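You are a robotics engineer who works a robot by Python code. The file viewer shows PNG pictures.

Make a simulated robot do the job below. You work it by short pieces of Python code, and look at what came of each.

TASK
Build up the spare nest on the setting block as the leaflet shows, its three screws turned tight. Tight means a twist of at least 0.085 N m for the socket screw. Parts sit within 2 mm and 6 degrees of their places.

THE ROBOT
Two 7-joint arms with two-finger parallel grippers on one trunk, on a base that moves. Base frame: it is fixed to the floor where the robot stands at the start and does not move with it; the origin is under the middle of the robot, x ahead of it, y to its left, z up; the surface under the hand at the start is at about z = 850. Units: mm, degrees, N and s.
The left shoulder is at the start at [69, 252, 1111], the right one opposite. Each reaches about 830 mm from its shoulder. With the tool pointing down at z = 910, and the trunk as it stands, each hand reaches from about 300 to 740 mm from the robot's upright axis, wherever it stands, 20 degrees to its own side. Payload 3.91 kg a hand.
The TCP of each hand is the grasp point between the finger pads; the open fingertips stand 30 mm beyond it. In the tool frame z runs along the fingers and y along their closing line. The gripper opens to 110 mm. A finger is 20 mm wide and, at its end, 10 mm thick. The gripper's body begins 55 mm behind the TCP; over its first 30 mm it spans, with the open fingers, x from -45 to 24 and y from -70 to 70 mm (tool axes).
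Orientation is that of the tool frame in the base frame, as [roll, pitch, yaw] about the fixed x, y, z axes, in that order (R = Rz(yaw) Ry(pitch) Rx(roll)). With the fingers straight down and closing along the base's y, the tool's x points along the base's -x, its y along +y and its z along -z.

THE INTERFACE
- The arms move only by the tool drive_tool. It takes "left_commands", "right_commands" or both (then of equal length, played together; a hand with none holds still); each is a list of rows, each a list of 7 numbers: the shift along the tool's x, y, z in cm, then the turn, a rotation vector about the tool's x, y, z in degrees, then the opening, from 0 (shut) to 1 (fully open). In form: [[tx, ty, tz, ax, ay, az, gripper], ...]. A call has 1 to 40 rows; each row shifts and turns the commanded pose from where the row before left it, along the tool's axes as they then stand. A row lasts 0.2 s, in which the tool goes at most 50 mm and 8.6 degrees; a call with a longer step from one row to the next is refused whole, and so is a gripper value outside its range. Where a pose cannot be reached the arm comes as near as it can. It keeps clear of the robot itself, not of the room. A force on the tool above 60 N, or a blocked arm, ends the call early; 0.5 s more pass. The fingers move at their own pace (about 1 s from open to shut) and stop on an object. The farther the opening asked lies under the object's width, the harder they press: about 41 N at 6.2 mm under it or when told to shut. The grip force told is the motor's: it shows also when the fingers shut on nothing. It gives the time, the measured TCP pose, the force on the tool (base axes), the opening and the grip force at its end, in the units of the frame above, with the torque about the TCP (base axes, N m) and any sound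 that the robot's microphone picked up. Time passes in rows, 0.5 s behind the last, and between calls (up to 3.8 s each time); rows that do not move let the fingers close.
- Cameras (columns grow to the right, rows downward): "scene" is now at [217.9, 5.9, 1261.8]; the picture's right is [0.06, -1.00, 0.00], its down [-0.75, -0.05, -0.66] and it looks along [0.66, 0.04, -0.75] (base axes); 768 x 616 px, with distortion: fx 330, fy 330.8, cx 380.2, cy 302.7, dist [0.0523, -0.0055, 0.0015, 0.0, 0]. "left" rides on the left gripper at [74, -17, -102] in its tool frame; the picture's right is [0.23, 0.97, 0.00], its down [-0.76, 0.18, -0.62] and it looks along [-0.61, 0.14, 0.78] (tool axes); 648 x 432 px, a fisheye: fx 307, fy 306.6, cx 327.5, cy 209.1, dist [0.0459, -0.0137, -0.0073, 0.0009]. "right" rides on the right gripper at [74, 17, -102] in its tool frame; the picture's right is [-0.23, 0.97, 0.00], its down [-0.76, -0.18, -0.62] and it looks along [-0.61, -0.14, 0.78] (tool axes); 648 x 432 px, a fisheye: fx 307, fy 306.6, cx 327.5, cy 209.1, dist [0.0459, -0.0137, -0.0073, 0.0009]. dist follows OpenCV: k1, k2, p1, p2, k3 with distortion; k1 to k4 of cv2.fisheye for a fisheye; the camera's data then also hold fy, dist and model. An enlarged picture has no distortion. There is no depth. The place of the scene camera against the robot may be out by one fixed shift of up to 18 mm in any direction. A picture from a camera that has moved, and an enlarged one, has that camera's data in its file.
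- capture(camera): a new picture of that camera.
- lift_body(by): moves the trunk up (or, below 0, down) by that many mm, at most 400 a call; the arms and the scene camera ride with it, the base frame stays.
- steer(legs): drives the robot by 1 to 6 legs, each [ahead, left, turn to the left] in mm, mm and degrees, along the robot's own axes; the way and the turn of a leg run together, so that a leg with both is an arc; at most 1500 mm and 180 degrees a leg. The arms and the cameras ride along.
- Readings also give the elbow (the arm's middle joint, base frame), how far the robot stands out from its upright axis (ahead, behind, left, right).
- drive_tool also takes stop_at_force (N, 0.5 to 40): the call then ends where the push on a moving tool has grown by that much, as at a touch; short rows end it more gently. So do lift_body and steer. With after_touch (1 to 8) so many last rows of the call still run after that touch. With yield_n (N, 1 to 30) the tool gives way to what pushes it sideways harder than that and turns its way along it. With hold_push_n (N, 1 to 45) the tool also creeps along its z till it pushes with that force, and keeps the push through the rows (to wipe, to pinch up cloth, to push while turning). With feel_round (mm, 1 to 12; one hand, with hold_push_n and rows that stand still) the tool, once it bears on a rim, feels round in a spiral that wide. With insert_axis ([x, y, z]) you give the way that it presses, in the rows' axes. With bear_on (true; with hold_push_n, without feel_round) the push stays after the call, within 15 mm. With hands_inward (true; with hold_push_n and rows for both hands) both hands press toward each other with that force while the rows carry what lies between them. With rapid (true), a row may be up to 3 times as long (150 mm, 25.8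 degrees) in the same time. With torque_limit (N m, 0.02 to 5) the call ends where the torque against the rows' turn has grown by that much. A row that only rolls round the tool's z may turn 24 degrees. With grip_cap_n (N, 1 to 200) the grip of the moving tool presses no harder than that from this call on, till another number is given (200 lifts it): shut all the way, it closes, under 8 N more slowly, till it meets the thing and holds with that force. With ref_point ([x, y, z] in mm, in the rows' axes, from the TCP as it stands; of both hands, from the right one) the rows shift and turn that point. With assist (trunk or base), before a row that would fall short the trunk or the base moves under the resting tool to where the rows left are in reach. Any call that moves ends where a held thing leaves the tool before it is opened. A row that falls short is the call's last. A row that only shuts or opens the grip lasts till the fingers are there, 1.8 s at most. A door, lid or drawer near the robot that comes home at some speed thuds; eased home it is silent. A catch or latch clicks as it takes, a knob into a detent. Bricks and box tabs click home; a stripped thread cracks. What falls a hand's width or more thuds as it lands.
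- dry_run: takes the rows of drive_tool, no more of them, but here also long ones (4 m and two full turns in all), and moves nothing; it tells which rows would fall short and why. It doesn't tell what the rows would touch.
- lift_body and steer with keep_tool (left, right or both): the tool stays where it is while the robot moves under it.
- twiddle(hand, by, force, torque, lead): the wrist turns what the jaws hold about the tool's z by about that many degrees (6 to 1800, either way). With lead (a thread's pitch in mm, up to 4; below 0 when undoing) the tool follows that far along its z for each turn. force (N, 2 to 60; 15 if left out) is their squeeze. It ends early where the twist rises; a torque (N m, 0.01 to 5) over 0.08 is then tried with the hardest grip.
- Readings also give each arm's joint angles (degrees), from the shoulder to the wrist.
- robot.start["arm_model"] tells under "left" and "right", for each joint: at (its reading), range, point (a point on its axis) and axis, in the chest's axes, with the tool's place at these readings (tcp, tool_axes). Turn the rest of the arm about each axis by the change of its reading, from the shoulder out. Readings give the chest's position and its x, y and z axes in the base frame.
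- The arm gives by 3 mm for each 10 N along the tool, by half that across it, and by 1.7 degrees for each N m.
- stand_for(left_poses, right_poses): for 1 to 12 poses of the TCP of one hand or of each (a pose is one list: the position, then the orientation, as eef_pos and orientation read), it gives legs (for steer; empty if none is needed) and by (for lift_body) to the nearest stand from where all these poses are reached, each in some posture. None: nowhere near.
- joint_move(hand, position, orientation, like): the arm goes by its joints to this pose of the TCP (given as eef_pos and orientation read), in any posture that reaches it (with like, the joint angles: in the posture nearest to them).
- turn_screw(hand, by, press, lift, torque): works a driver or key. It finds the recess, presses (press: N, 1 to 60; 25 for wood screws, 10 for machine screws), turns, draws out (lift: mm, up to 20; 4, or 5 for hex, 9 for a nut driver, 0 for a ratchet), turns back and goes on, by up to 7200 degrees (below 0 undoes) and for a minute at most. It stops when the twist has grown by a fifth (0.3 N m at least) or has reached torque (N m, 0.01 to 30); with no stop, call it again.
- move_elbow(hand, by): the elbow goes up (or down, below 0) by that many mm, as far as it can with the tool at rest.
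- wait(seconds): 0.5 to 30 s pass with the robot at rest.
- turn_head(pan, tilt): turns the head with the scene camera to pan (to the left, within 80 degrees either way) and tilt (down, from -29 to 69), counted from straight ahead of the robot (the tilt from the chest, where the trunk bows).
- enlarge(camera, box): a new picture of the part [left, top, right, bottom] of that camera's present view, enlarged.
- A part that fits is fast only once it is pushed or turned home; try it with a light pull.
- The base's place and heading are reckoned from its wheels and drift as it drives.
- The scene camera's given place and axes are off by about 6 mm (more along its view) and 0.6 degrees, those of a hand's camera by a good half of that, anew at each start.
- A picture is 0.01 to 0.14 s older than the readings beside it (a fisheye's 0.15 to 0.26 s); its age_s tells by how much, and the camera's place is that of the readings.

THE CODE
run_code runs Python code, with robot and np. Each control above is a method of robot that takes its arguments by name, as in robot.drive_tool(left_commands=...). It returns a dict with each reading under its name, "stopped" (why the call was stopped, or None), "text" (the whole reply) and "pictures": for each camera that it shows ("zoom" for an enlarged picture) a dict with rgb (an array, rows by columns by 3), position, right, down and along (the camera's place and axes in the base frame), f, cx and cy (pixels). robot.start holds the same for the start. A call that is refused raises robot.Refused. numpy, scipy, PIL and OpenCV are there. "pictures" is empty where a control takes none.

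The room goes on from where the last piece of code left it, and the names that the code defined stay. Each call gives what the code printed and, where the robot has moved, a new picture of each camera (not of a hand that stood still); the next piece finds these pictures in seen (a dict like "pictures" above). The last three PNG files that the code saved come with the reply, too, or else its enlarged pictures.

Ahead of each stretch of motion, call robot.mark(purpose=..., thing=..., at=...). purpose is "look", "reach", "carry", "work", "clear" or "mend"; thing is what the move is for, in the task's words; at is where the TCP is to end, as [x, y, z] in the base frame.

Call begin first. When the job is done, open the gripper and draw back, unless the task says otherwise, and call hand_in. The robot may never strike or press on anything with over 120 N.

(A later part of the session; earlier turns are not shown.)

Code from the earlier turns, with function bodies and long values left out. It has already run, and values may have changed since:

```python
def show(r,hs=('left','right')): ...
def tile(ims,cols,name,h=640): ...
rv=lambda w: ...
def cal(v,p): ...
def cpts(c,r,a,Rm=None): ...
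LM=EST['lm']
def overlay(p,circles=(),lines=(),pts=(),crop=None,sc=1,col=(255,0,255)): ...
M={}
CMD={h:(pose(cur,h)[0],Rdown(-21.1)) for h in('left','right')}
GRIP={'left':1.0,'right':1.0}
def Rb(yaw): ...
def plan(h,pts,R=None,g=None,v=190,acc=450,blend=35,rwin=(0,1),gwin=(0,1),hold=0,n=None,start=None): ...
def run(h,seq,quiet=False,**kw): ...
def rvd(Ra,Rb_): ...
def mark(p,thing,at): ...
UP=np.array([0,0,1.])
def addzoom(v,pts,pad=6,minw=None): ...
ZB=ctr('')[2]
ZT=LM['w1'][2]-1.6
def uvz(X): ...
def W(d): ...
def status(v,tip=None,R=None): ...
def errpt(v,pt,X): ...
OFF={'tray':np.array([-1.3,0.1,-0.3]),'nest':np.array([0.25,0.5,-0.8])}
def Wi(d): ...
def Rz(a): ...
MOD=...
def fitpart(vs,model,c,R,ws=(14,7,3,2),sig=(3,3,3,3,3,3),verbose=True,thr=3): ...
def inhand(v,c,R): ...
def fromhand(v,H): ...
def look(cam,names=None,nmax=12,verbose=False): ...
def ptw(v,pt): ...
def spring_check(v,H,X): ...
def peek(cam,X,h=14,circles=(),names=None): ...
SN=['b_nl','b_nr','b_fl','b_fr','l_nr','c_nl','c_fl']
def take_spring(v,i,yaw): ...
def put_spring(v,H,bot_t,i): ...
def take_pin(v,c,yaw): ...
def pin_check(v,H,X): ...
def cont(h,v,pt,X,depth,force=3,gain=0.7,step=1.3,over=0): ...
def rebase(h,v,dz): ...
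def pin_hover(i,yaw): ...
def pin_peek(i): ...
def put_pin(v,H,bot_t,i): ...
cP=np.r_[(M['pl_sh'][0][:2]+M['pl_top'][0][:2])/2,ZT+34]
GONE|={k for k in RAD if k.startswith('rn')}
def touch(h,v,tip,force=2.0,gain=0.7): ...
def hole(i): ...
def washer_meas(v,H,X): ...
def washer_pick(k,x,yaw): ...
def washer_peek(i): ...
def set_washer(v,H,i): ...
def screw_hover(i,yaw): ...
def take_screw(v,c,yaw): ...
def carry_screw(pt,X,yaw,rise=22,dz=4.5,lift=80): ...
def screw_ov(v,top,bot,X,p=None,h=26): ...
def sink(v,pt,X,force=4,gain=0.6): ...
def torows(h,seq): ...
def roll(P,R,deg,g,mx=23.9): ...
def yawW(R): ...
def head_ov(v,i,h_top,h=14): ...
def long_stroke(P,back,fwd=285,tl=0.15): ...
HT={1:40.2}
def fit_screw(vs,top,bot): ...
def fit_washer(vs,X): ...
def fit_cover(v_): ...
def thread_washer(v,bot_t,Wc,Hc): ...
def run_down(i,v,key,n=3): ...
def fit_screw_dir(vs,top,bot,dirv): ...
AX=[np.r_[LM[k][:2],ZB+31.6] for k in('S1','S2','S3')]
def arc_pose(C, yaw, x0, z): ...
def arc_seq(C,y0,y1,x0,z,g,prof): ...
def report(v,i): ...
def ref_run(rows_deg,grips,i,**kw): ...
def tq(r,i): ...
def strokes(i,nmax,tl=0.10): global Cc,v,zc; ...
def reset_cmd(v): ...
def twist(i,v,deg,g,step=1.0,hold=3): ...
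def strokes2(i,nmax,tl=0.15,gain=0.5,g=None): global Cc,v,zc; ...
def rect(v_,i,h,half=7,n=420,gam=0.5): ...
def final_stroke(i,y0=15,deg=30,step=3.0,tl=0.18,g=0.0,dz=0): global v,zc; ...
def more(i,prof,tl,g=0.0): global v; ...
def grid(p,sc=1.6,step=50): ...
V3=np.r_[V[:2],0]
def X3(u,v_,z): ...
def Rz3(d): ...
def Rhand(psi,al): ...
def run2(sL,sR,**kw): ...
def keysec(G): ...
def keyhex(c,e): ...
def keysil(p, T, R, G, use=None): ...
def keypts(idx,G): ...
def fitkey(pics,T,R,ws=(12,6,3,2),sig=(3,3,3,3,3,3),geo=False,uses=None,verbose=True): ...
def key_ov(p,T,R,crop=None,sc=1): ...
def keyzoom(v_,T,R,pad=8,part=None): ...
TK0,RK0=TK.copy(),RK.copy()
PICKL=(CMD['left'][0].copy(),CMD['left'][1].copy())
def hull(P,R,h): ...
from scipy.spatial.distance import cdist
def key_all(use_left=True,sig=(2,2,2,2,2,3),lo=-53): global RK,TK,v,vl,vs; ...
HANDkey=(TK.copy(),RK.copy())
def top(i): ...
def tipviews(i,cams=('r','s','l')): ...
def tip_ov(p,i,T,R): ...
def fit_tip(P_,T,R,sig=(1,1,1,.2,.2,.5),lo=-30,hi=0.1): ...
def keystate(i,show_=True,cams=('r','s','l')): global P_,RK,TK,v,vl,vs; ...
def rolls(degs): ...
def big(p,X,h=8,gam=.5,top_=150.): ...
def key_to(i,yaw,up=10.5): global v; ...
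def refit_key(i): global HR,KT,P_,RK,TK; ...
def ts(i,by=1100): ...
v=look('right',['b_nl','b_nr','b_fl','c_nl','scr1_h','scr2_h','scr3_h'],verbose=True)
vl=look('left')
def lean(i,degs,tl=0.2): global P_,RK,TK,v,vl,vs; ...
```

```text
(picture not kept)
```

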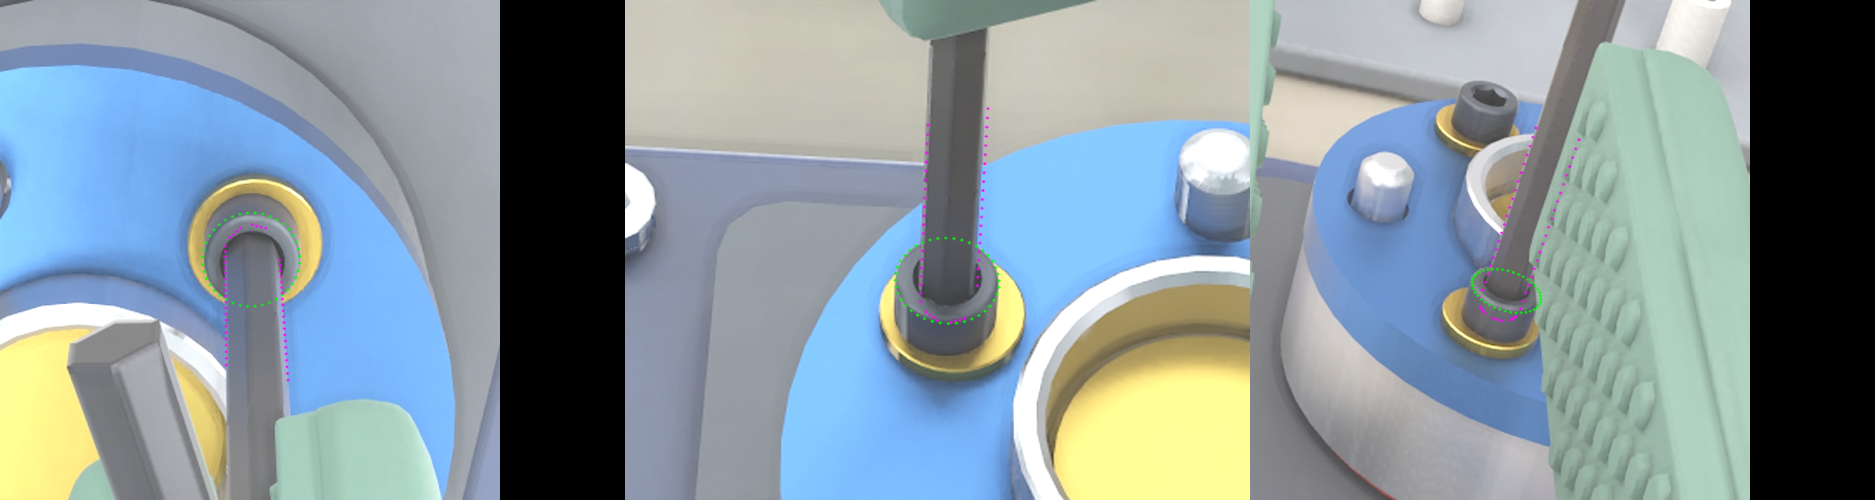

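```python
status(vl);Tt,Rt_=fromhand(vl,(np.array([-39.2,0,21.0]),np.array([[0,0,-1.],[-1,0,0],[0,1,0]])));print(uvz(Tt),W(Rt_[:,0]),W(Rt_[:,2]),uvz(HANDkey[0]))
HR0=(np.array([-0.3,-0.1,87.9]),rv(np.radians([0.1,-0.5,-0.8])))
reset_cmd(v);Pc,Rc=CMD['right']
R=Rt_@HR0[1].T;P=Tt-R@HR0[0]-Wi([0.8,0.3,0.3])
mark('carry','hex key',P)
R1=Rc@Rz(-1.5)
seq=[(Pc+UP*0.8,R1,0.0),(Pc+UP*3.5,R1,0.0)]
seq+=plan('right',[Pc+UP*26,P-V3*38+UP*2,P],R,g=0.0,v=70,acc=250,blend=16,hold=2,rwin=(.1,.85),start=seq[-1][:2])
for s_ in seq: print(uvz(s_[0]+s_[1]@HR0[0]).round(0),round(yawW(s_[1])),end=' | ')
print(robot.dry_run(right_commands=torows('right',seq))['text'][:200])
r=run('right',seq)
v=look('right');status(v);vs=look('scene',SN);vl=look('left')
TK,RK=fromhand(v,HR0)
P_=[keyzoom(v,TK,RK),keyzoom(vs,TK,RK),keyzoom(vl,TK,RK)]
TK,RK=fitkey(P_,TK,RK,sig=(1,1,1,1,1,1),uses=[lambda c,nm:c[0]>14 or -40<c[2]<-25,lambda c,nm:c[2]>-5 or -55<c[2]<-50,lambda c,nm:c[0]>14 or c[2]>-55],ws=(6,3,2))
HL2=inhand(vl,TK,RK);print('in left',HL2[0],HL2[1].round(3),'in right',inhand(v,TK,RK)[0])
tile([key_ov(p,TK,RK) for p in P_],3,'t.png',500)
```

```text
tip uvz [ 45.91 104.43 984.07] true-cmd [ 1.07 -2.07 -0.89] [ 0.08  0.19 -0.3 ] 
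[ 45.82 113.48 944.88] [ 1.   -0.01 -0.  ] [-0.  0. -1.] [ 45.68 114.41 944.71]
[ 15.  26. 913.] -67 | [ 15.  26. 916.] -67 | [ 15.  26. 917.] -67 | [ 15.  26. 919.] -67 | [ 15.  26. 924.] -70 | [ 16.  26. 929.] -74 | [ 17.  29. 934.] -80 | [ 19.  32. 938.] -86 | [ 22.  37. 940.] -93 | [ 25.  42. 941.] -101 | [ 28.  47. 942.] -108 | [ 31.  52. 943.] -117 | [ 34.  56. 943.] -125 | [ 37.  61. 944.] -133 | [ 39.  66. 945.] -141 | [ 42.  72. 946.] -149 | [ 43.  77. 946.] -156 | [ 44.  83. 946.] -163 | [ 45.  88. 946.] -169 | [ 45.  94. 946.] -175 | [ 45. 100. 945.] -179 | [ 45. 106. 945.] 179 | [ 45. 110. 945.] 179 | [ 45. 112. 945.] 179 | [ 45. 113. 945.] 179 | [ 45. 113. 945.] 179 | [ 45. 113. 945.] 179 | every row is in reach
t 646.0 stopped None
  right [674.3, 159.6, 1033.4] [179.9, -0.4, -22.6] F [-0.2, 0.4, -0.6] T [0.0, 0.02, -0.01] gap 4.6 gf 40.9 q [134.4, -2.7, -87.4, 72.2, -77.1, 96.1, 77.4]
   left_mean force [-0.22, 0.0, 0.06]
   right_mean force [-0.02, 0.04, -0.6]
   read-cmd [-2.23 -0.51  0.92] [-0.11 -0.06  0.2 ]
   tip uvz [  45.01  113.31 1002.06] true-cmd [-0.06  0.23 -0.42] [-0.03 -0.1   0.09] 
   key tip [ 45.33 113.46 944.57] t [ 0.  0. -1.] b [1. 0. 0.] inl 0.51 x [ 0.08  0.03 -0.41  0.15  0.14 -0.35] 
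in left [-39.41   0.55  21.04] [[ 0.   -0.   -1.  ]
 [-1.   -0.01 -0.  ]
 [-0.01  1.   -0.  ]] in right [-0.09 -0.2  87.49]
at 646 s; pictures: scene, right, a.png, t.png
```

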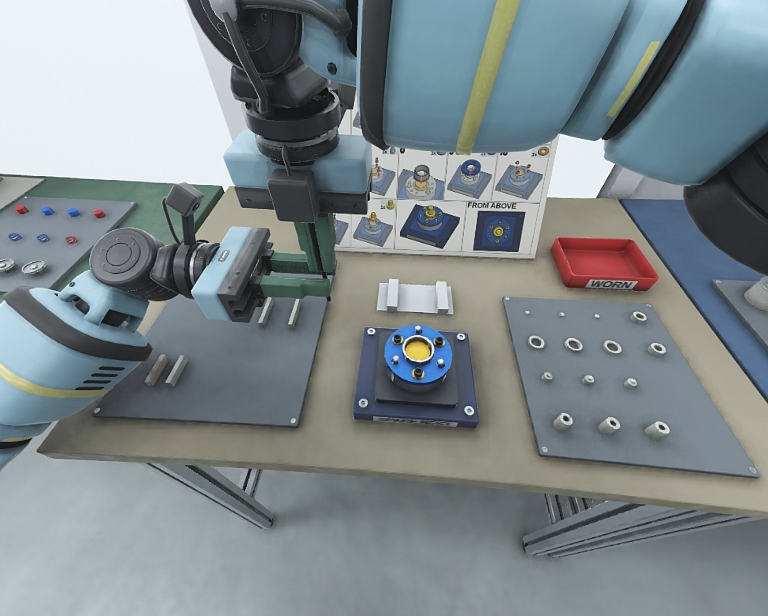

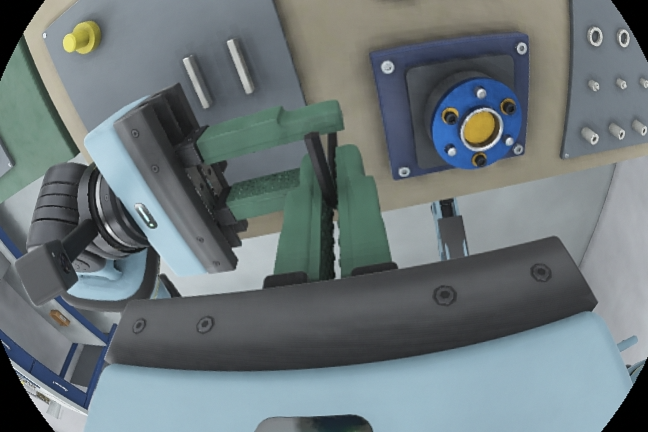

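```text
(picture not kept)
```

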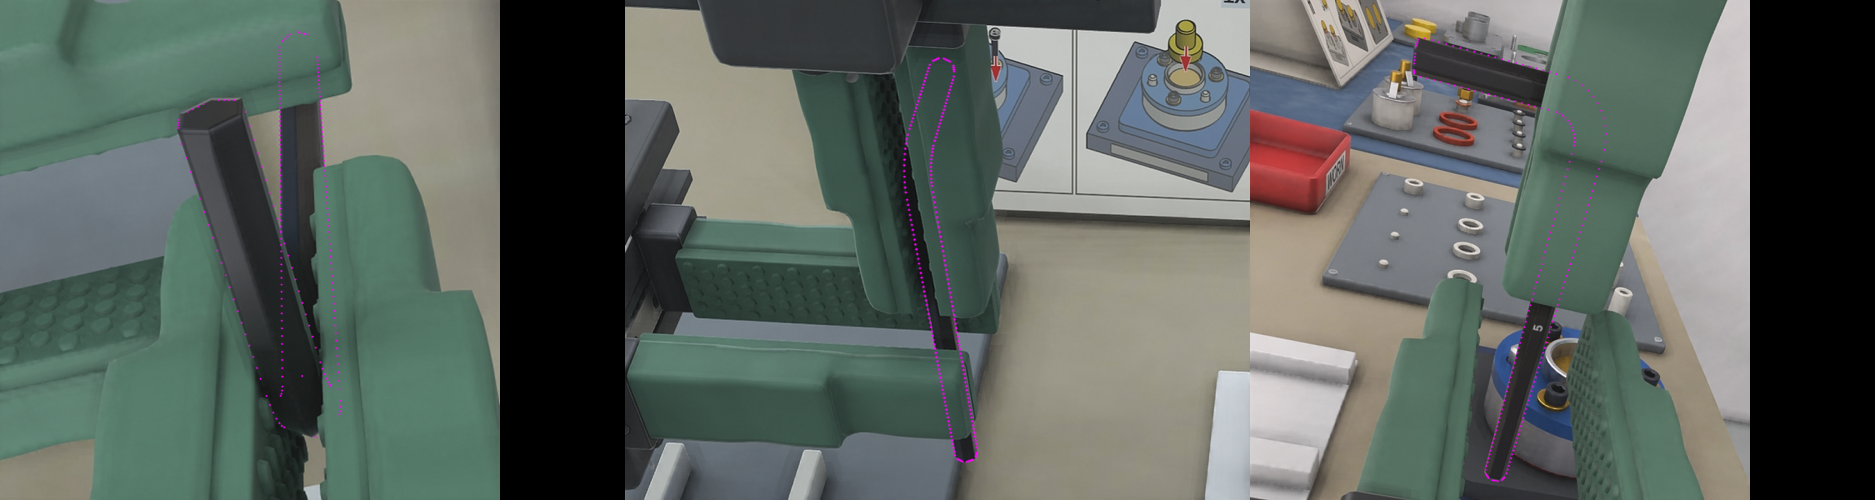

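```python
Pl,Rl=CMD['left'];mark('reach','hex key',Pl)
r=run('left',[(Pl,Rl,0.0)]*2,grip_cap_n=20);print(r['right_contact_force'])
if 3<r['left_finger_gap']<6.5 and r['left_finger_force']>12:
    P1,R1=CMD['right'];PRw=X3(0,-220,1075)
    sR=[(P1,R1,24/110)]*2;g0=GRIP['right'];GRIP['right']=24/110
    sR+=plan('right',[P1+UP*66,X3(40,40,1098),PRw],Rb(-180),g=40/110,blend=16,v=190,gwin=(.4,.9));GRIP['right']=g0
    Pk,Rk=PICKL;Pk=Pk-V3*1.5
    sL=[(Pl,Rl,0.0)]*8+plan('left',[X3(105,75,980),Pk+UP*60,Pk+UP*4.5],Rk,blend=35,v=150,rwin=(0,.78),hold=2)
    n=max(len(sL),len(sR));print(len(sL),len(sR),[round(cdist(hull(*sL[min(k,len(sL)-1)][:2],'left'),hull(*sR[min(k,len(sR)-1)][:2],'right')).min()) for k in range(n)])
    print([(uvz(s_[0]+s_[1][:,2]*30).round(0).tolist()) for s_ in sR[:10]])
    d=robot.dry_run(left_commands=torows('left',sL+[sL[-1]]*(n-len(sL))),right_commands=torows('right',sR+[sR[-1]]*(n-len(sR))));print(d['text'][:300])
```

```text
t 647.6 stopped None
  left [682.8, 179.1, 985.3] [151.0, -89.9, -82.6] F [0.3, 0.3, -0.9] T [0.01, 0.03, 0.0] gap 4.8 gf 21.0 q [63.9, 37.1, -30.0, 103.5, 125.7, -58.8, 116.8]
   left_mean force [-0.07, 0.06, 0.02]
   right_mean force [0.17, -0.07, 0.08]
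   read-cmd [-2.51 -2.68  0.3 ] [0.1  0.01 0.1 ]
[0.4, 0.4, -0.3]
28 15 [26, 26, 33, 53, 84, 87, 101, 122, 149, 178, 206, 234, 249, 249, 232, 209, 187, 170, 155, 143, 139, 138, 138, 138, 138, 137, 137, 137]
[[45.0, 113.0, 1002.0], [45.0, 113.0, 1002.0], [45.0, 113.0, 1011.0], [45.0, 113.0, 1036.0], [44.0, 103.0, 1068.0], [42.0, 66.0, 1068.0], [38.0, 30.0, 1067.0], [33.0, -6.0, 1064.0], [27.0, -43.0, 1061.0], [22.0, -79.0, 1058.0]]
every row is in reach
at 648 s; pictures: scene, left
```

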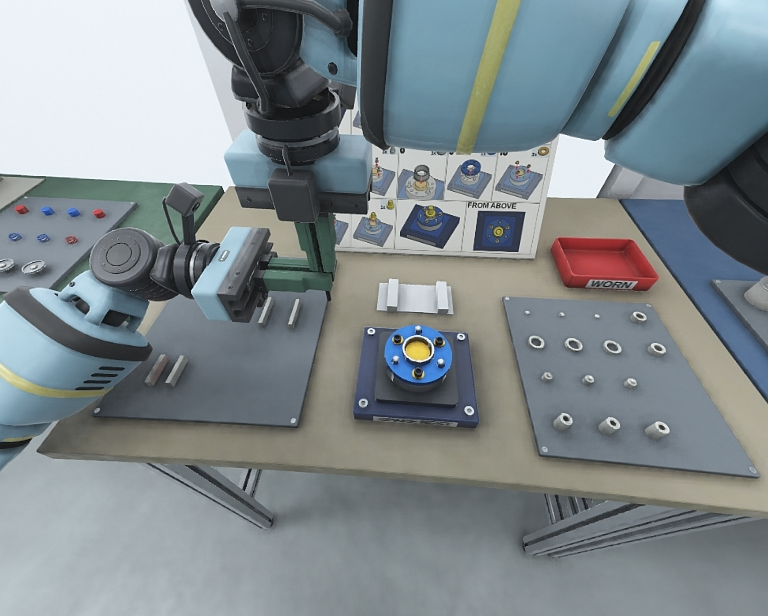

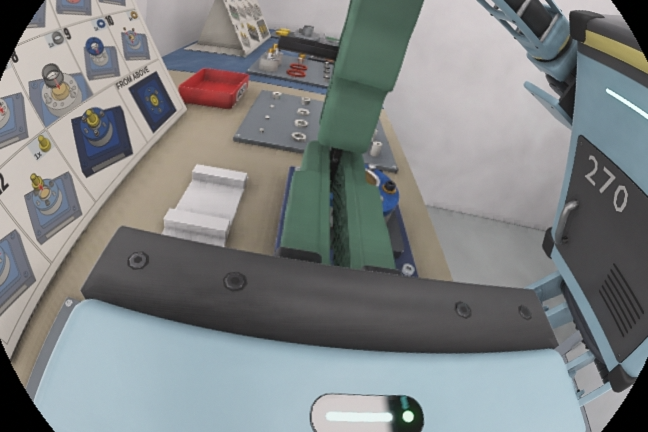

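```python
sR=[(P1,R1,26/110)]*2+[(P1+UP*z,R1,26/110) for z in(8,26,48)];g0=GRIP['right'];GRIP['right']=26/110
sR+=plan('right',[X3(43,90,1100),X3(35,20,1098),PRw],Rb(-180),g=40/110,blend=16,v=190,acc=900,gwin=(.3,.9),start=sR[-1][:2]);GRIP['right']=g0
print([(uvz(s_[0]+s_[1][:,2]*30).round(0).tolist()) for s_ in sR[:10]])
mark('carry','hex key',Pk)
r=run2(sL,sR);show(r,['left','right'])
vl=look('left');status(vl);vs=look('scene',SN)
TK,RK=fromhand(vl,(np.array([-39.4,0.2,21.0]),HL2[1]))
pl=keyzoom(vl,TK,RK,part=[[0,0,-45],[0,0,-96],[37,0,-96]]);ps=keyzoom(vs,TK,RK)
TK,RK=fitkey([pl,ps],TK,RK,sig=(1,1,1,1,1,3),uses=[lambda c,nm:c[2]<-53,lambda c,nm:not -54<c[2]<-25],ws=(8,4,2))
print('off its old place',W(TK-TK0),W(rvd(RK,RK0)))
tile([key_ov(p,TK,RK) for p in(pl,ps)],2,'t.png',600)
```

```text
[[45.0, 113.0, 1002.0], [45.0, 113.0, 1002.0], [45.0, 113.0, 1010.0], [45.0, 113.0, 1028.0], [45.0, 113.0, 1050.0], [44.0, 102.0, 1060.0], [41.0, 69.0, 1069.0], [37.0, 35.0, 1068.0], [32.0, 0.0, 1066.0], [27.0, -34.0, 1063.0]]
t 653.6 stopped None
  left [710.0, 35.3, 891.6] [-179.8, -0.2, -109.6] F [-0.4, 0.0, -0.5] T [-0.03, -0.01, 0.01] gap 4.8 gf 21.5 q [112.5, 2.3, -80.6, 65.3, 79.4, -95.0, 153.4]
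  right [508.7, -133.0, 1075.7] [179.6, -0.2, -21.7] F [-0.2, 0.1, -0.1] T [-0.02, -0.02, 0.0] gap 40.7 gf 0.2 q [138.1, 52.1, -82.3, 111.2, -71.4, 106.3, 63.0]
l246 corr [ 0.31  0.87 -2.12  0.19  0.01 -0.14] [('b_fr', 0.01), ('slv', 0.01)] WEAK FIX
   tip uvz [123.33  11.45 859.4 ] true-cmd [-0.27 -1.55 -1.06] [ 0.11 -0.05 -0.03] 
   key tip [122.19  50.65 869.05] t [-0.03  1.    0.  ] b [1.   0.03 0.01] inl 0.67 x [ 0.35 -0.64 -0.16 -0.07  0.15  0.19] 
off its old place [ 0.34 -0.84  4.35] [ 0.17 -0.31 -0.21]
at 654 s; pictures: scene, right, left, a.png, t.png
```

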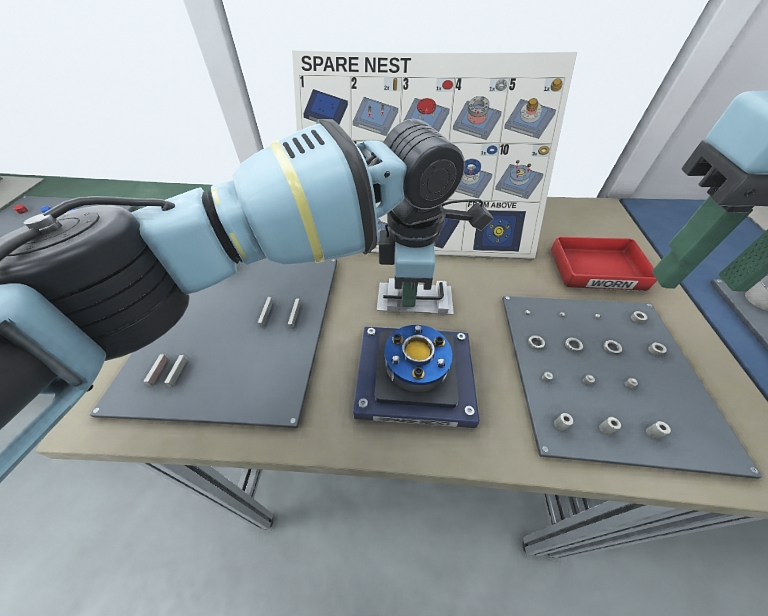

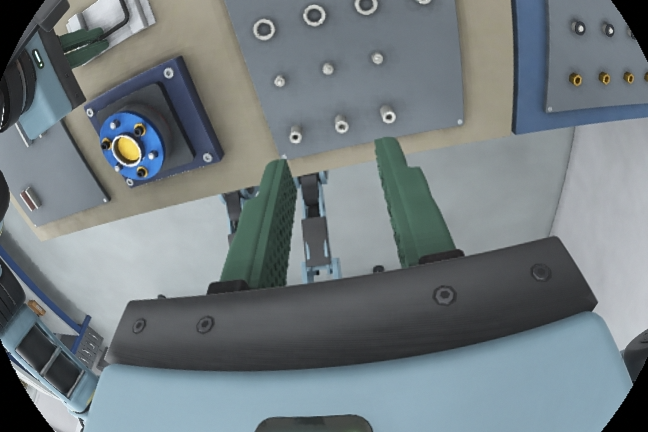

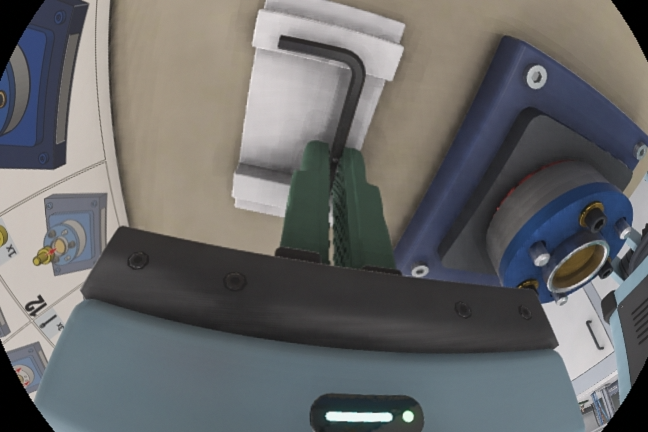

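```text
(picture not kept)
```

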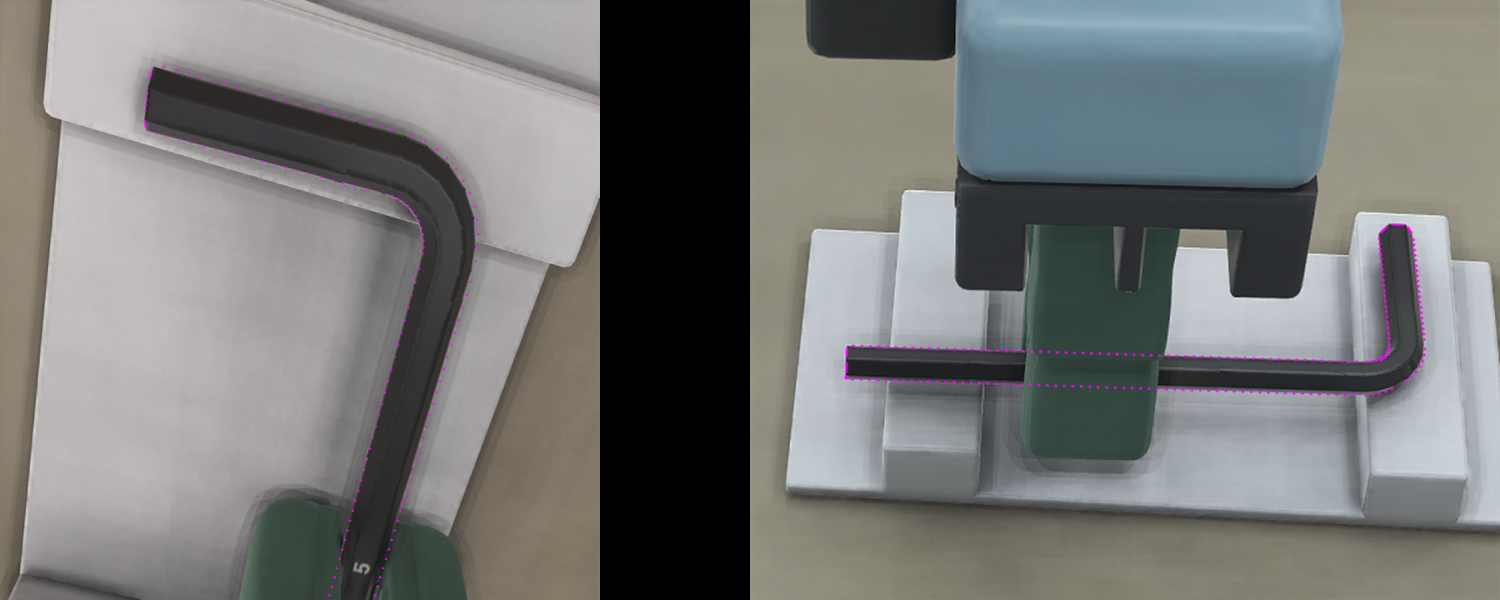

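```python
Pc,Rc=CMD['left'];seq=[(Pc-UP*z,Rc,0.0) for z in np.cumsum([1.3,1.5,1,.8,.8,.8,.8])]
r=run('left',seq,quiet=True,stop_at_force=2.5) 
print(r['stopped'],r['left_contact_force'],r['left_eef_pos'])
if r['stopped']: CMD['left']=(np.r_[Pc[:2],Pc[2]+r['left_eef_pos'][2]-891.6],Rc)
vl=look('left');vs=look('scene',SN);TK=TK-UP*4.2
pl=keyzoom(vl,TK,RK,part=[[0,0,-45],[0,0,-96],[37,0,-96]]);ps=keyzoom(vs,TK,RK)
TK,RK=fitkey([pl,ps],TK,RK,sig=(1,1,1,1,1,3),uses=[lambda c,nm:c[2]<-53,lambda c,nm:not -54<c[2]<-25],ws=(8,4,2))
print('off its old place',W(TK-TK0),W(rvd(RK,RK0)));print(uvz(cP),M['pl_top'],M['pl_sh'])
tile([key_ov(p,TK,RK) for p in(pl,ps)],2,'t.png',500)
```

```text
t 654.9 stopped stopped in row 4 (left hand): the force on the tool changed by as much as was asked; the commanded pose now lies on the row's line, as far along as the tool got
  left [709.8, 36.1, 887.4] [-179.8, -0.2, -109.6] F [-0.4, -0.7, 0.3] T [-0.05, 0.01, 0.02] gap 4.8 gf 22.0 q [112.2, 2.3, -80.7, 65.2, 79.1, -94.7, 153.3]
t: 654.9
left_eef_pos: [709.8, 36.1, 887.4]
left_orientation: [-179.8, -0.2, -109.6]
left_contact_force: [-0.4, -0.7, 0.3]
left_ft_torque: [-0.05, 0.01, 0.02]
left_finger_gap: 4.8
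left_finger_force: 22.0
left_joint angles: [112.2, 2.3, -80.7, 65.2, 79.1, -94.7, 153.3]
left_elbow: [643.7, 336.6, 1058.6]
right_eef_pos: [508.7, -133.0, 1075.7]
right_orientation: [179.6, -0.2, -21.7]
right_contact_force: [-1.1, -0.2, -1.2]
right_ft_torque: [-0.01, 0.0, -0.01]
right_finger_gap: 40.7
right_finger_force: 0.1
right_joint angles: [138.1, 52.1, -82.3, 111.2, -71.4, 106.3, 63.0]
right_elbow: [270.2, -304.2, 1173.8]
left joints allow a turn about the tool's z of: [320.0, -20.0]
trunk travel left (down, up): [-362.0, 152.0]
robot x, y, heading: [180.9, 259.9, -21.1]
stands out: [630.0, 303.0, 312.0, 566.0]
chest position: [233.3, 241.8, 1108.1]
chest axes: [[0.8086, -0.3116, -0.499], [0.3596, 0.9331, 0.0], [0.4656, -0.1794, 0.8666]]
head pan, tilt: [3.6, 48.6]
stopped in row 4 (left hand): the force on the tool changed by as much as was asked; the commanded pose now lies on the row's line, as far along as the tool got
   read-cmd [-2.82 -1.83 -3.06] [-0.26 -0.12  0.  ]
stopped in row 4 (left hand): the force on the tool changed by as much as was asked; the commanded pose now lies on the row's line, as far along as the tool got [-0.4, -0.7, 0.3] [709.8, 36.1, 887.4]
l248 corr [ 1.   -0.02 -1.39  0.15  0.03 -0.18] [('b_fr', 0.0), ('slv', 0.01)] WEAK FIX
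   key tip [122.25  50.96 865.72] t [-0.03  1.    0.  ] b [1.   0.03 0.01] inl 0.55 x [ 0.03 -0.95  0.31 -0.1   0.05 -0.18] 
off its old place [ 0.4  -0.54  1.02] [ 0.08 -0.49 -0.26]
[177.11 323.89 890.74] (array([877.42, 307.03, 889.2 ,   8.91]), np.float64(0.56)) (array([877.3 , 307.03, 868.37,  15.89]), np.float64(0.83))
at 655 s; pictures: scene, left, a.png, t.png
```

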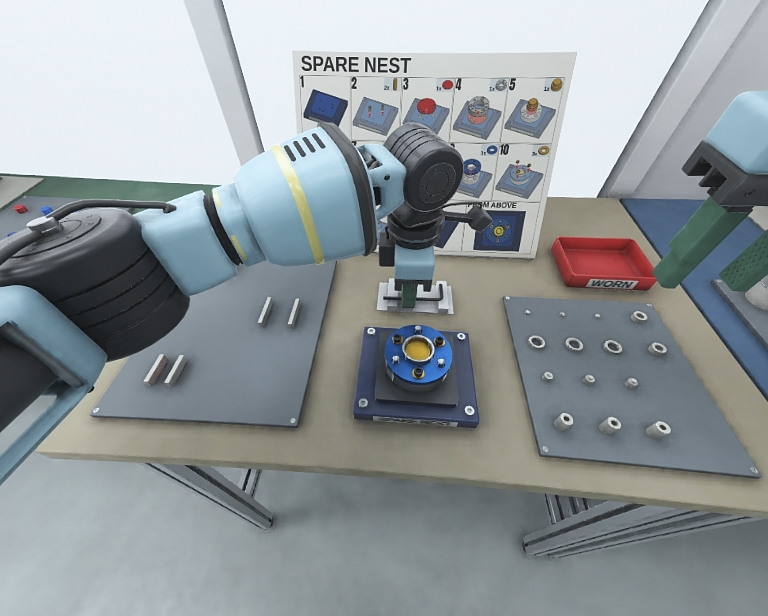

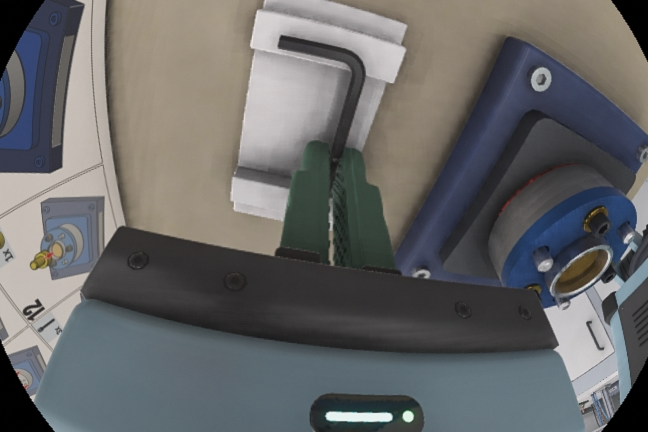

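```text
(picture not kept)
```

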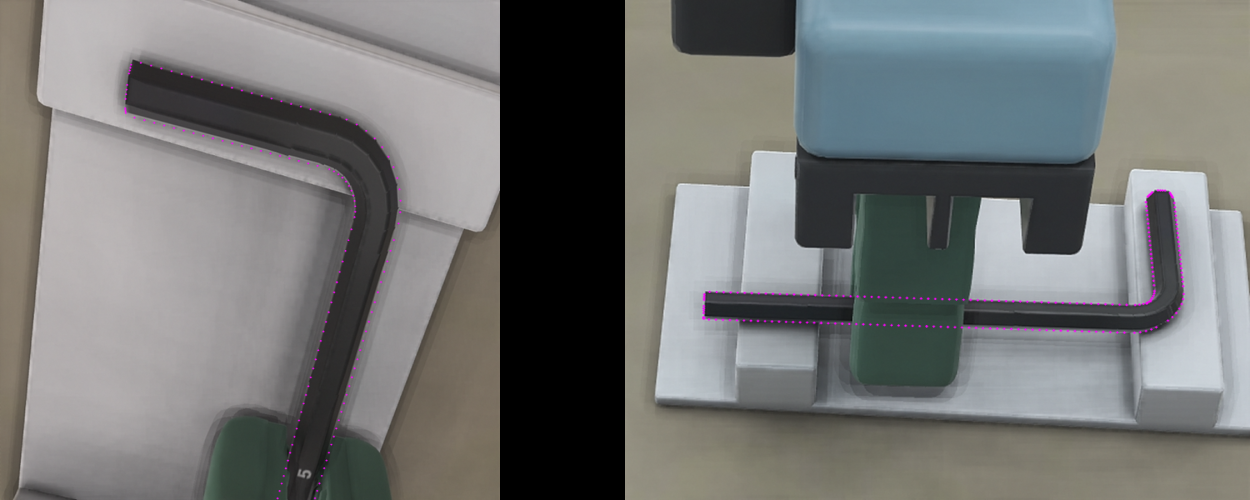

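```python
Pc,Rc=CMD['left'];cPl=np.r_[M['pl_sh'][0][:2],889.5];print(uvz(cPl))
tipP=np.r_[cPl[:2],873.0];Ph=tipP+UP*(30+27)-Wi([0.6,-1.5,-0.3])
mark('clear','hex key',Pc+UP*45)
seq=[(Pc,Rc,20/110)]*2;GRIP['left']=20/110
seq+=plan('left',[Pc+UP*55,X3(130,225,965),Ph+UP*22,Ph],Rb(0),g=36/110,blend=28,v=170,hold=2,rwin=(.15,.92),gwin=(.4,.8))
r=run('left',seq[:5],quiet=True) if False else None
mark('reach','yellow plug',tipP+UP*30)
r=run('left',seq,quiet=True)
vl=look('left',verbose=True);status(vl,tipP,Rb(0));vs=look('scene',SN)
ps=keyzoom(vs,TK0,RK0);TK,RK=fitkey([ps],TK0,RK0,sig=(2,.1,2,.1,2,.1));print('key off its old place',W(TK-TK0),W(rvd(RK,RK0)))
YP=[-.5,-.5,.7]
MOD['plug']=[(np.array([0,0,-0.3]),8.9,None),(np.array([0,0,-21.3]),15.9,YP,(180,75))]
pp_=cal(vl,addzoom(vl,np.r_[cpts(cPl-UP*33,18,np.arange(8)*np.pi/4),cpts(cPl,11,np.arange(8)*np.pi/4)],pad=6))
tile([key_ov(ps,TK,RK),overlay(pp_,[(cPl,8.9),(cPl-UP*21,15.9),(np.r_[cPl[:2],ZT],15.9)])],2,'t.png',640)
```

```text
[177.06 323.87 889.5 ]
l250 corr [ 2.25 -1.51 -2.26  0.06  0.03 -0.27] [('l_fr', 0.0)] WEAK FIX
   tip uvz [179.04 321.11 901.06] true-cmd [ 2.66 -4.47  0.76] [ 0.4   0.16 -0.21] ('ERR', array([ 1.98, -2.76, 28.06]), array([ 0.4 ,  0.16, -0.21]))
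   key tip [123.22  50.85 864.69] t [-0.03  1.    0.  ] b [1.   0.03 0.  ] inl 0.88 x [ 1.12  0.02 -0.69  0.01  0.26 -0.02] 
key off its old place [ 1.37 -0.64 -0.01] [ 0.01 -0.02 -0.26]
at 660 s; pictures: scene, left, a.png, t.png
```

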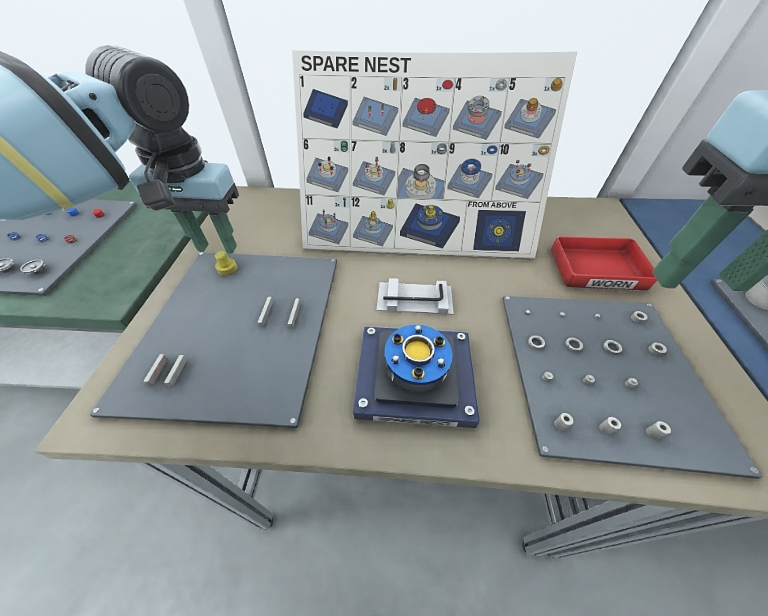

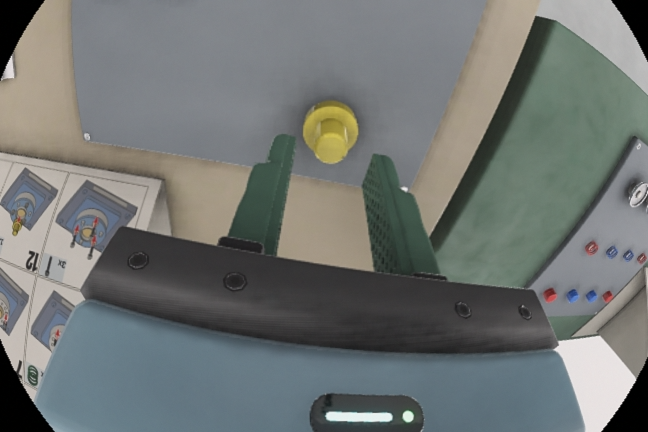

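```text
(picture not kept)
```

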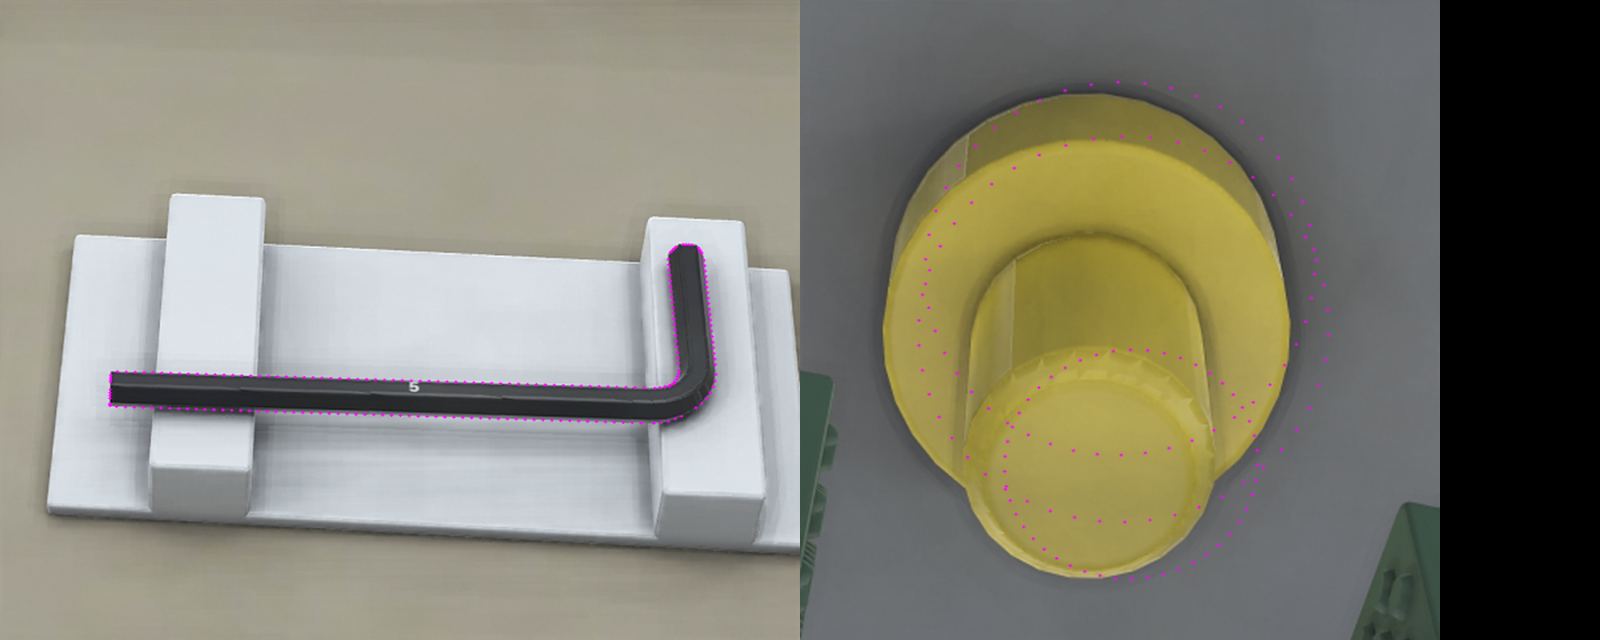

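```python
MOD['plug']=[(np.array([0,0,0.3]),15.9,YP,(0,55)),(np.array([0,0,11.7]),15.9,YP,(110,22)),(np.array([0,0,11.7]),15.9,YP,(-110,22)),(np.array([0,0,32.3]),9.0,YP,(180,55))]
c0=np.r_[cPl[:2],ZT]+Wi([0.3,-3,0])
cB,RB=fitpart([vl],MOD['plug'],c0,np.eye(3),sig=(3,3,2,.1,.1,.1))
print(inhand(vl,cB,RB)[0])
vl2=look('left',['l_fr','l_fl'],verbose=True);status(vl2)
ps=cal(vs,addzoom(vs,np.r_[cpts(cPl-UP*33,18,np.arange(8)*np.pi/4),cpts(cPl,11,np.arange(8)*np.pi/4)],pad=6,minw=50))
tile([overlay(pp_,[(cB+UP*32.3,9),(cB+UP*11.7,15.9),(cB,15.9)]),overlay(ps,[(cPl,8.9),(cPl-UP*21,15.9)])],2,'t.png',640)
```

```text
fit uvz [179.1  321.46 854.78] tilt(u,v) [ 0.22 -0.32] yaw 21.7 inl 0.87
[-0.19  0.02 76.28]
l252 corr [ 2.25 -1.51 -2.26  0.06  0.03 -0.27] [('l_fr', 0.0)] WEAK FIX
   tip uvz [179.04 321.11 901.06] true-cmd [ 2.66 -4.47  0.76] [ 0.4   0.16 -0.21]
at 660 s; pictures: a.png, t.png
```

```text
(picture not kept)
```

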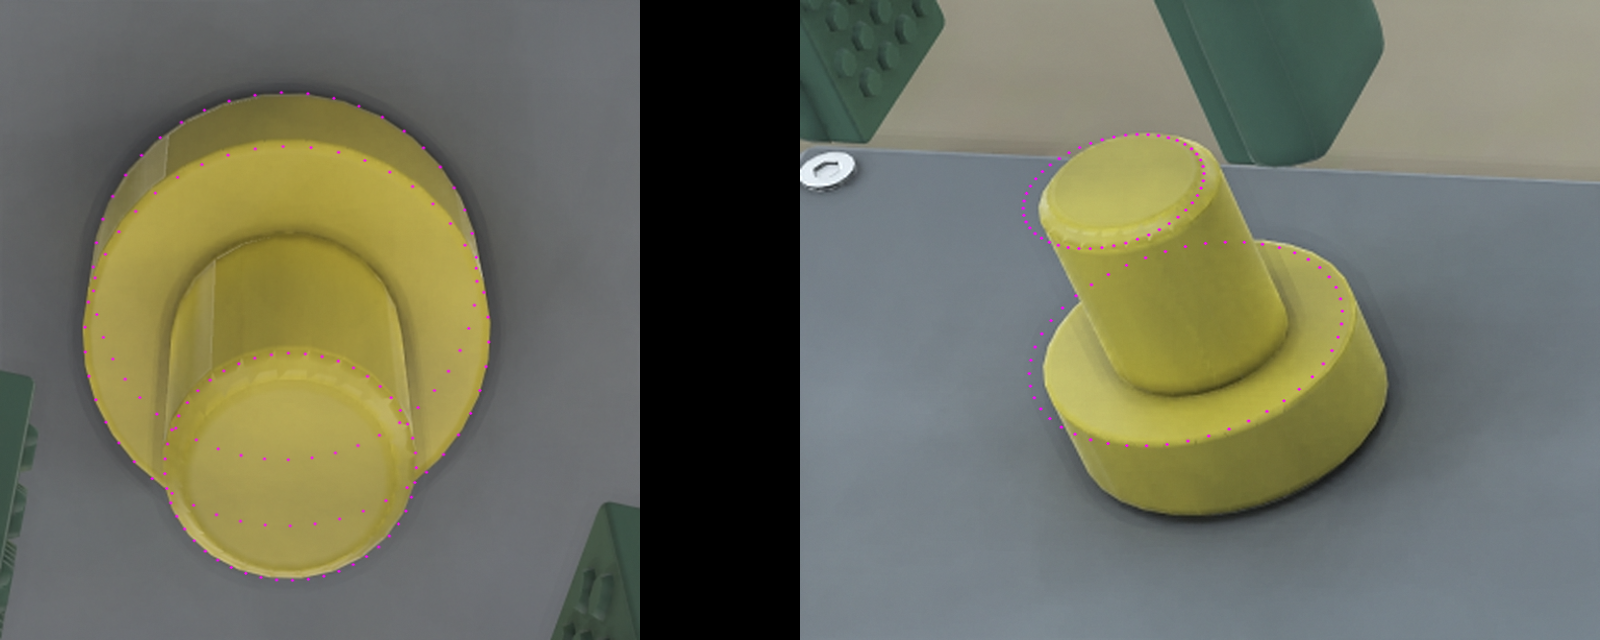

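```python
Pc,Rc=CMD['left'];P=Pc-UP*28
seq=plan('left',[P],Rc,g=26/110,v=70,acc=220,gwin=(.3,1));seq+=[(P,Rc,26/110),(P,Rc,0.0),(P,Rc,0.0),(P,Rc,0.0)]
r=run('left',seq,grip_cap_n=30)
vl=look('left',['l_fr','l_fl'],verbose=True);status(vl)
cB=ptw(vl,[0,0,47.5]);pp_=cal(vl,addzoom(vl,np.r_[cpts(cB,18,np.arange(8)*np.pi/4),cpts(cB+UP*33,11,np.arange(8)*np.pi/4)],pad=6))
MOD['plugh']=[(np.array([0,0,0.3]),15.9,YP,(0,55)),(np.array([0,0,32.3]),9.0,YP,(180,35))]
cB,RB=fitpart([vl],MOD['plugh'],cB,np.eye(3),sig=(2,2,2,.2,.2,.1));HP=inhand(vl,cB,RB);print(HP[0])
tile([overlay(pp_,[(cB+UP*32.3,9),(cB+UP*11.7,15.9),(cB,15.9)])],1,'t.png',640)
```

```text
t 662.0 stopped None
  left [873.9, 306.6, 904.7] [-180.0, -0.1, 158.3] F [-0.4, 0.6, 0.5] T [0.02, -0.02, 0.0] gap 16.6 gf 24.6 q [113.0, 36.7, -77.8, 69.6, 82.0, -95.7, 31.3]
   left_mean force [0.17, 0.14, -0.03]
   right_mean force [-0.08, 0.08, 0.03]
   read-cmd [-3.4  -2.05  2.4 ] [0.04 0.09 0.  ]
l253 corr [ 3.99 -0.   -1.09  0.2  -0.06 -0.4 ] [('l_fl', 0.01), ('l_fr', 0.01)] WEAK FIX
   tip uvz [178.39 322.97 873.99] true-cmd [ 2.04 -2.48  1.69] [ 0.15  0.21 -0.31] 
   fit uvz [178.7  323.19 855.47] tilt(u,v) [-0.03 -0.05] yaw 21.7 inl 0.91
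[-0.38  0.17 48.53]
at 662 s; pictures: scene, left, a.png, t.png
```

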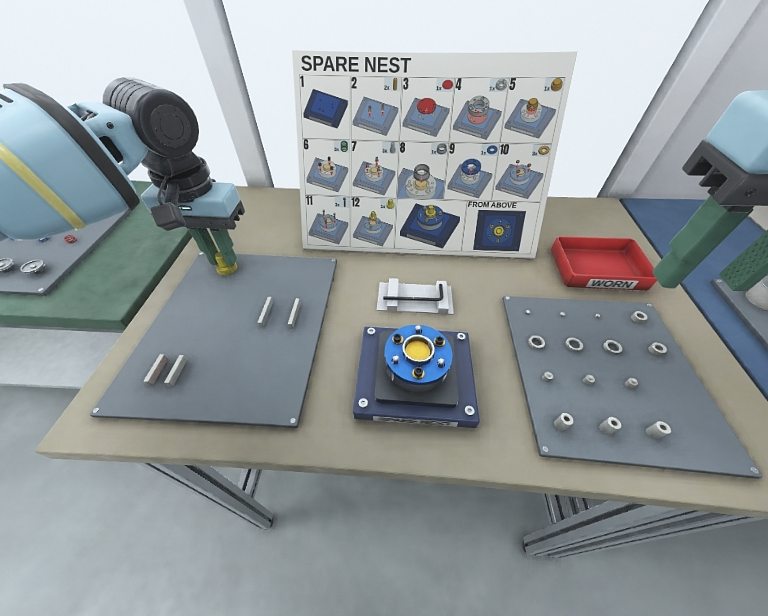

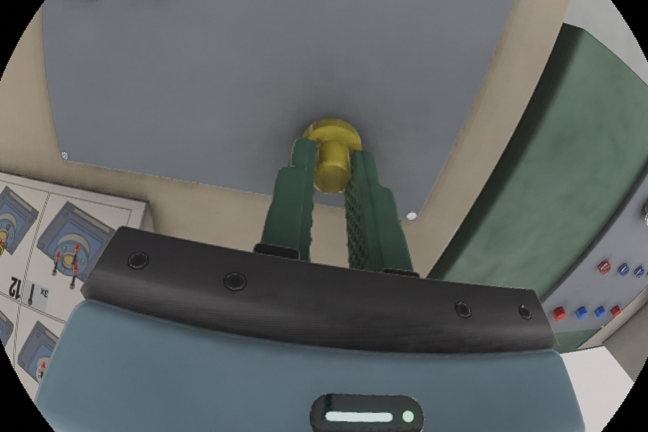

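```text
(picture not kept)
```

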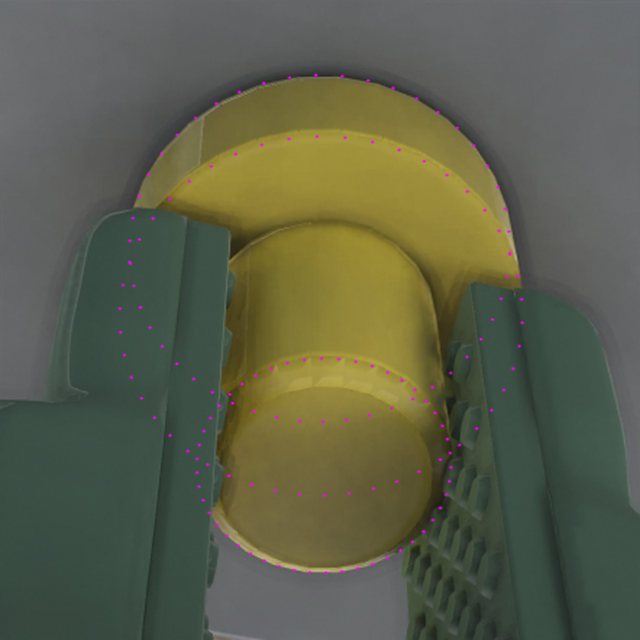

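```python
OFF['lnest']=np.array([-0.2,-1.2,0.2]);PT=np.array([0.0,0.15,47.8]);XS=np.r_[LM['slv'][:2],ZB+37.8]
GONE_bak=set(GONE) if not isinstance(GONE,dict) else dict(GONE)
NML=['b_nl','b_nr','b_fl','b_fr','l_nr','c_nl','c_fl','rg1','scr1_h','rg2','scr2_h']
Pc,Rc=CMD['left'];R=Rb(0);P=XS+UP*3.5-R@PT-Wi(OFF['lnest'])
mark('carry','yellow plug',P-UP*11.3)
r=run('left',plan('left',[Pc+UP*70,P+UP*22,P],R,blend=26,v=190,hold=2),quiet=True)
vl=look('left',NML,verbose=True);status(vl);errpt(vl,PT,XS);vs=look('scene',SN);v=look('right')
def plugviews(c):
    pts=np.r_[cpts(c-UP*6,24,np.arange(8)*np.pi/4),cpts(c+UP*33,11,np.arange(8)*np.pi/4)]
    return [cal(v_,addzoom(v_,pts,pad=4,minw=45)) for v_ in(vl,vs,v)]
cB=ptw(vl,PT);P_=plugviews(cB)
tile([overlay(p,[(cB+UP*11.7,15.9),(cB,15.9),(XS,19.0)],crop=(cB+UP*5,28)) for p in P_],3,'t.png',640)
```

```text
l254 corr [ 3.04  1.35 -1.83 -0.12  0.07 -0.24] [('b_nr', 0.03), ('b_nl', 0.07), ('b_fr', 0.06), ('scr1_h', 0.06), ('l_nr', 0.11), ('rg1', 0.06), ('rg2', 0.03), ('c_fl', 0.12)] 
   tip uvz [ -0.33  -1.58 937.63] true-cmd [-0.78 -2.33  0.21] [-0.03  0.25 -0.23] 
   point error uvz [-0.79 -1.15  3.51] tilt [-0.03  0.25]
at 665 s; pictures: scene, left, a.png, t.png
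```

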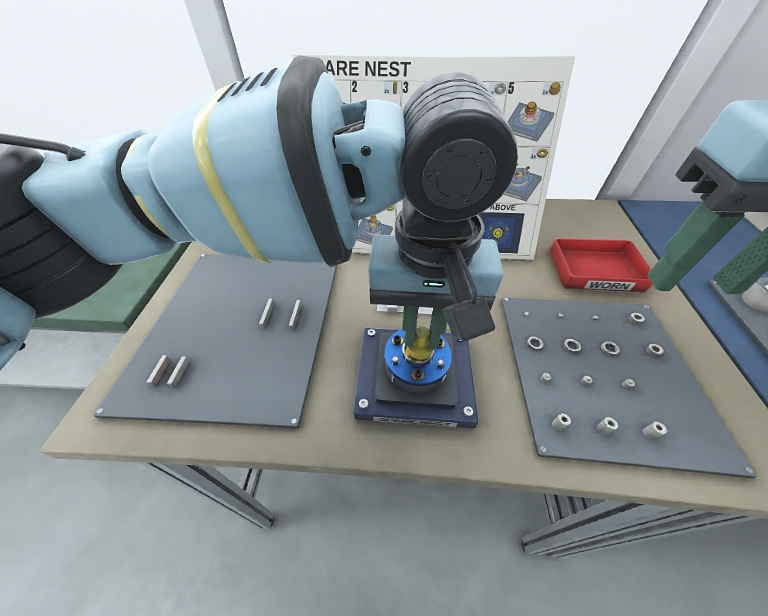

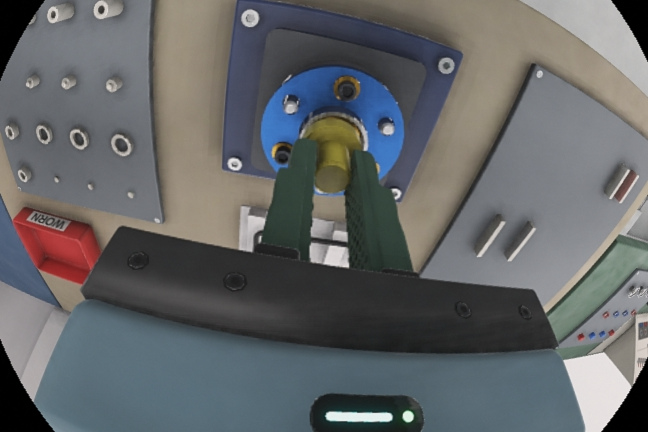

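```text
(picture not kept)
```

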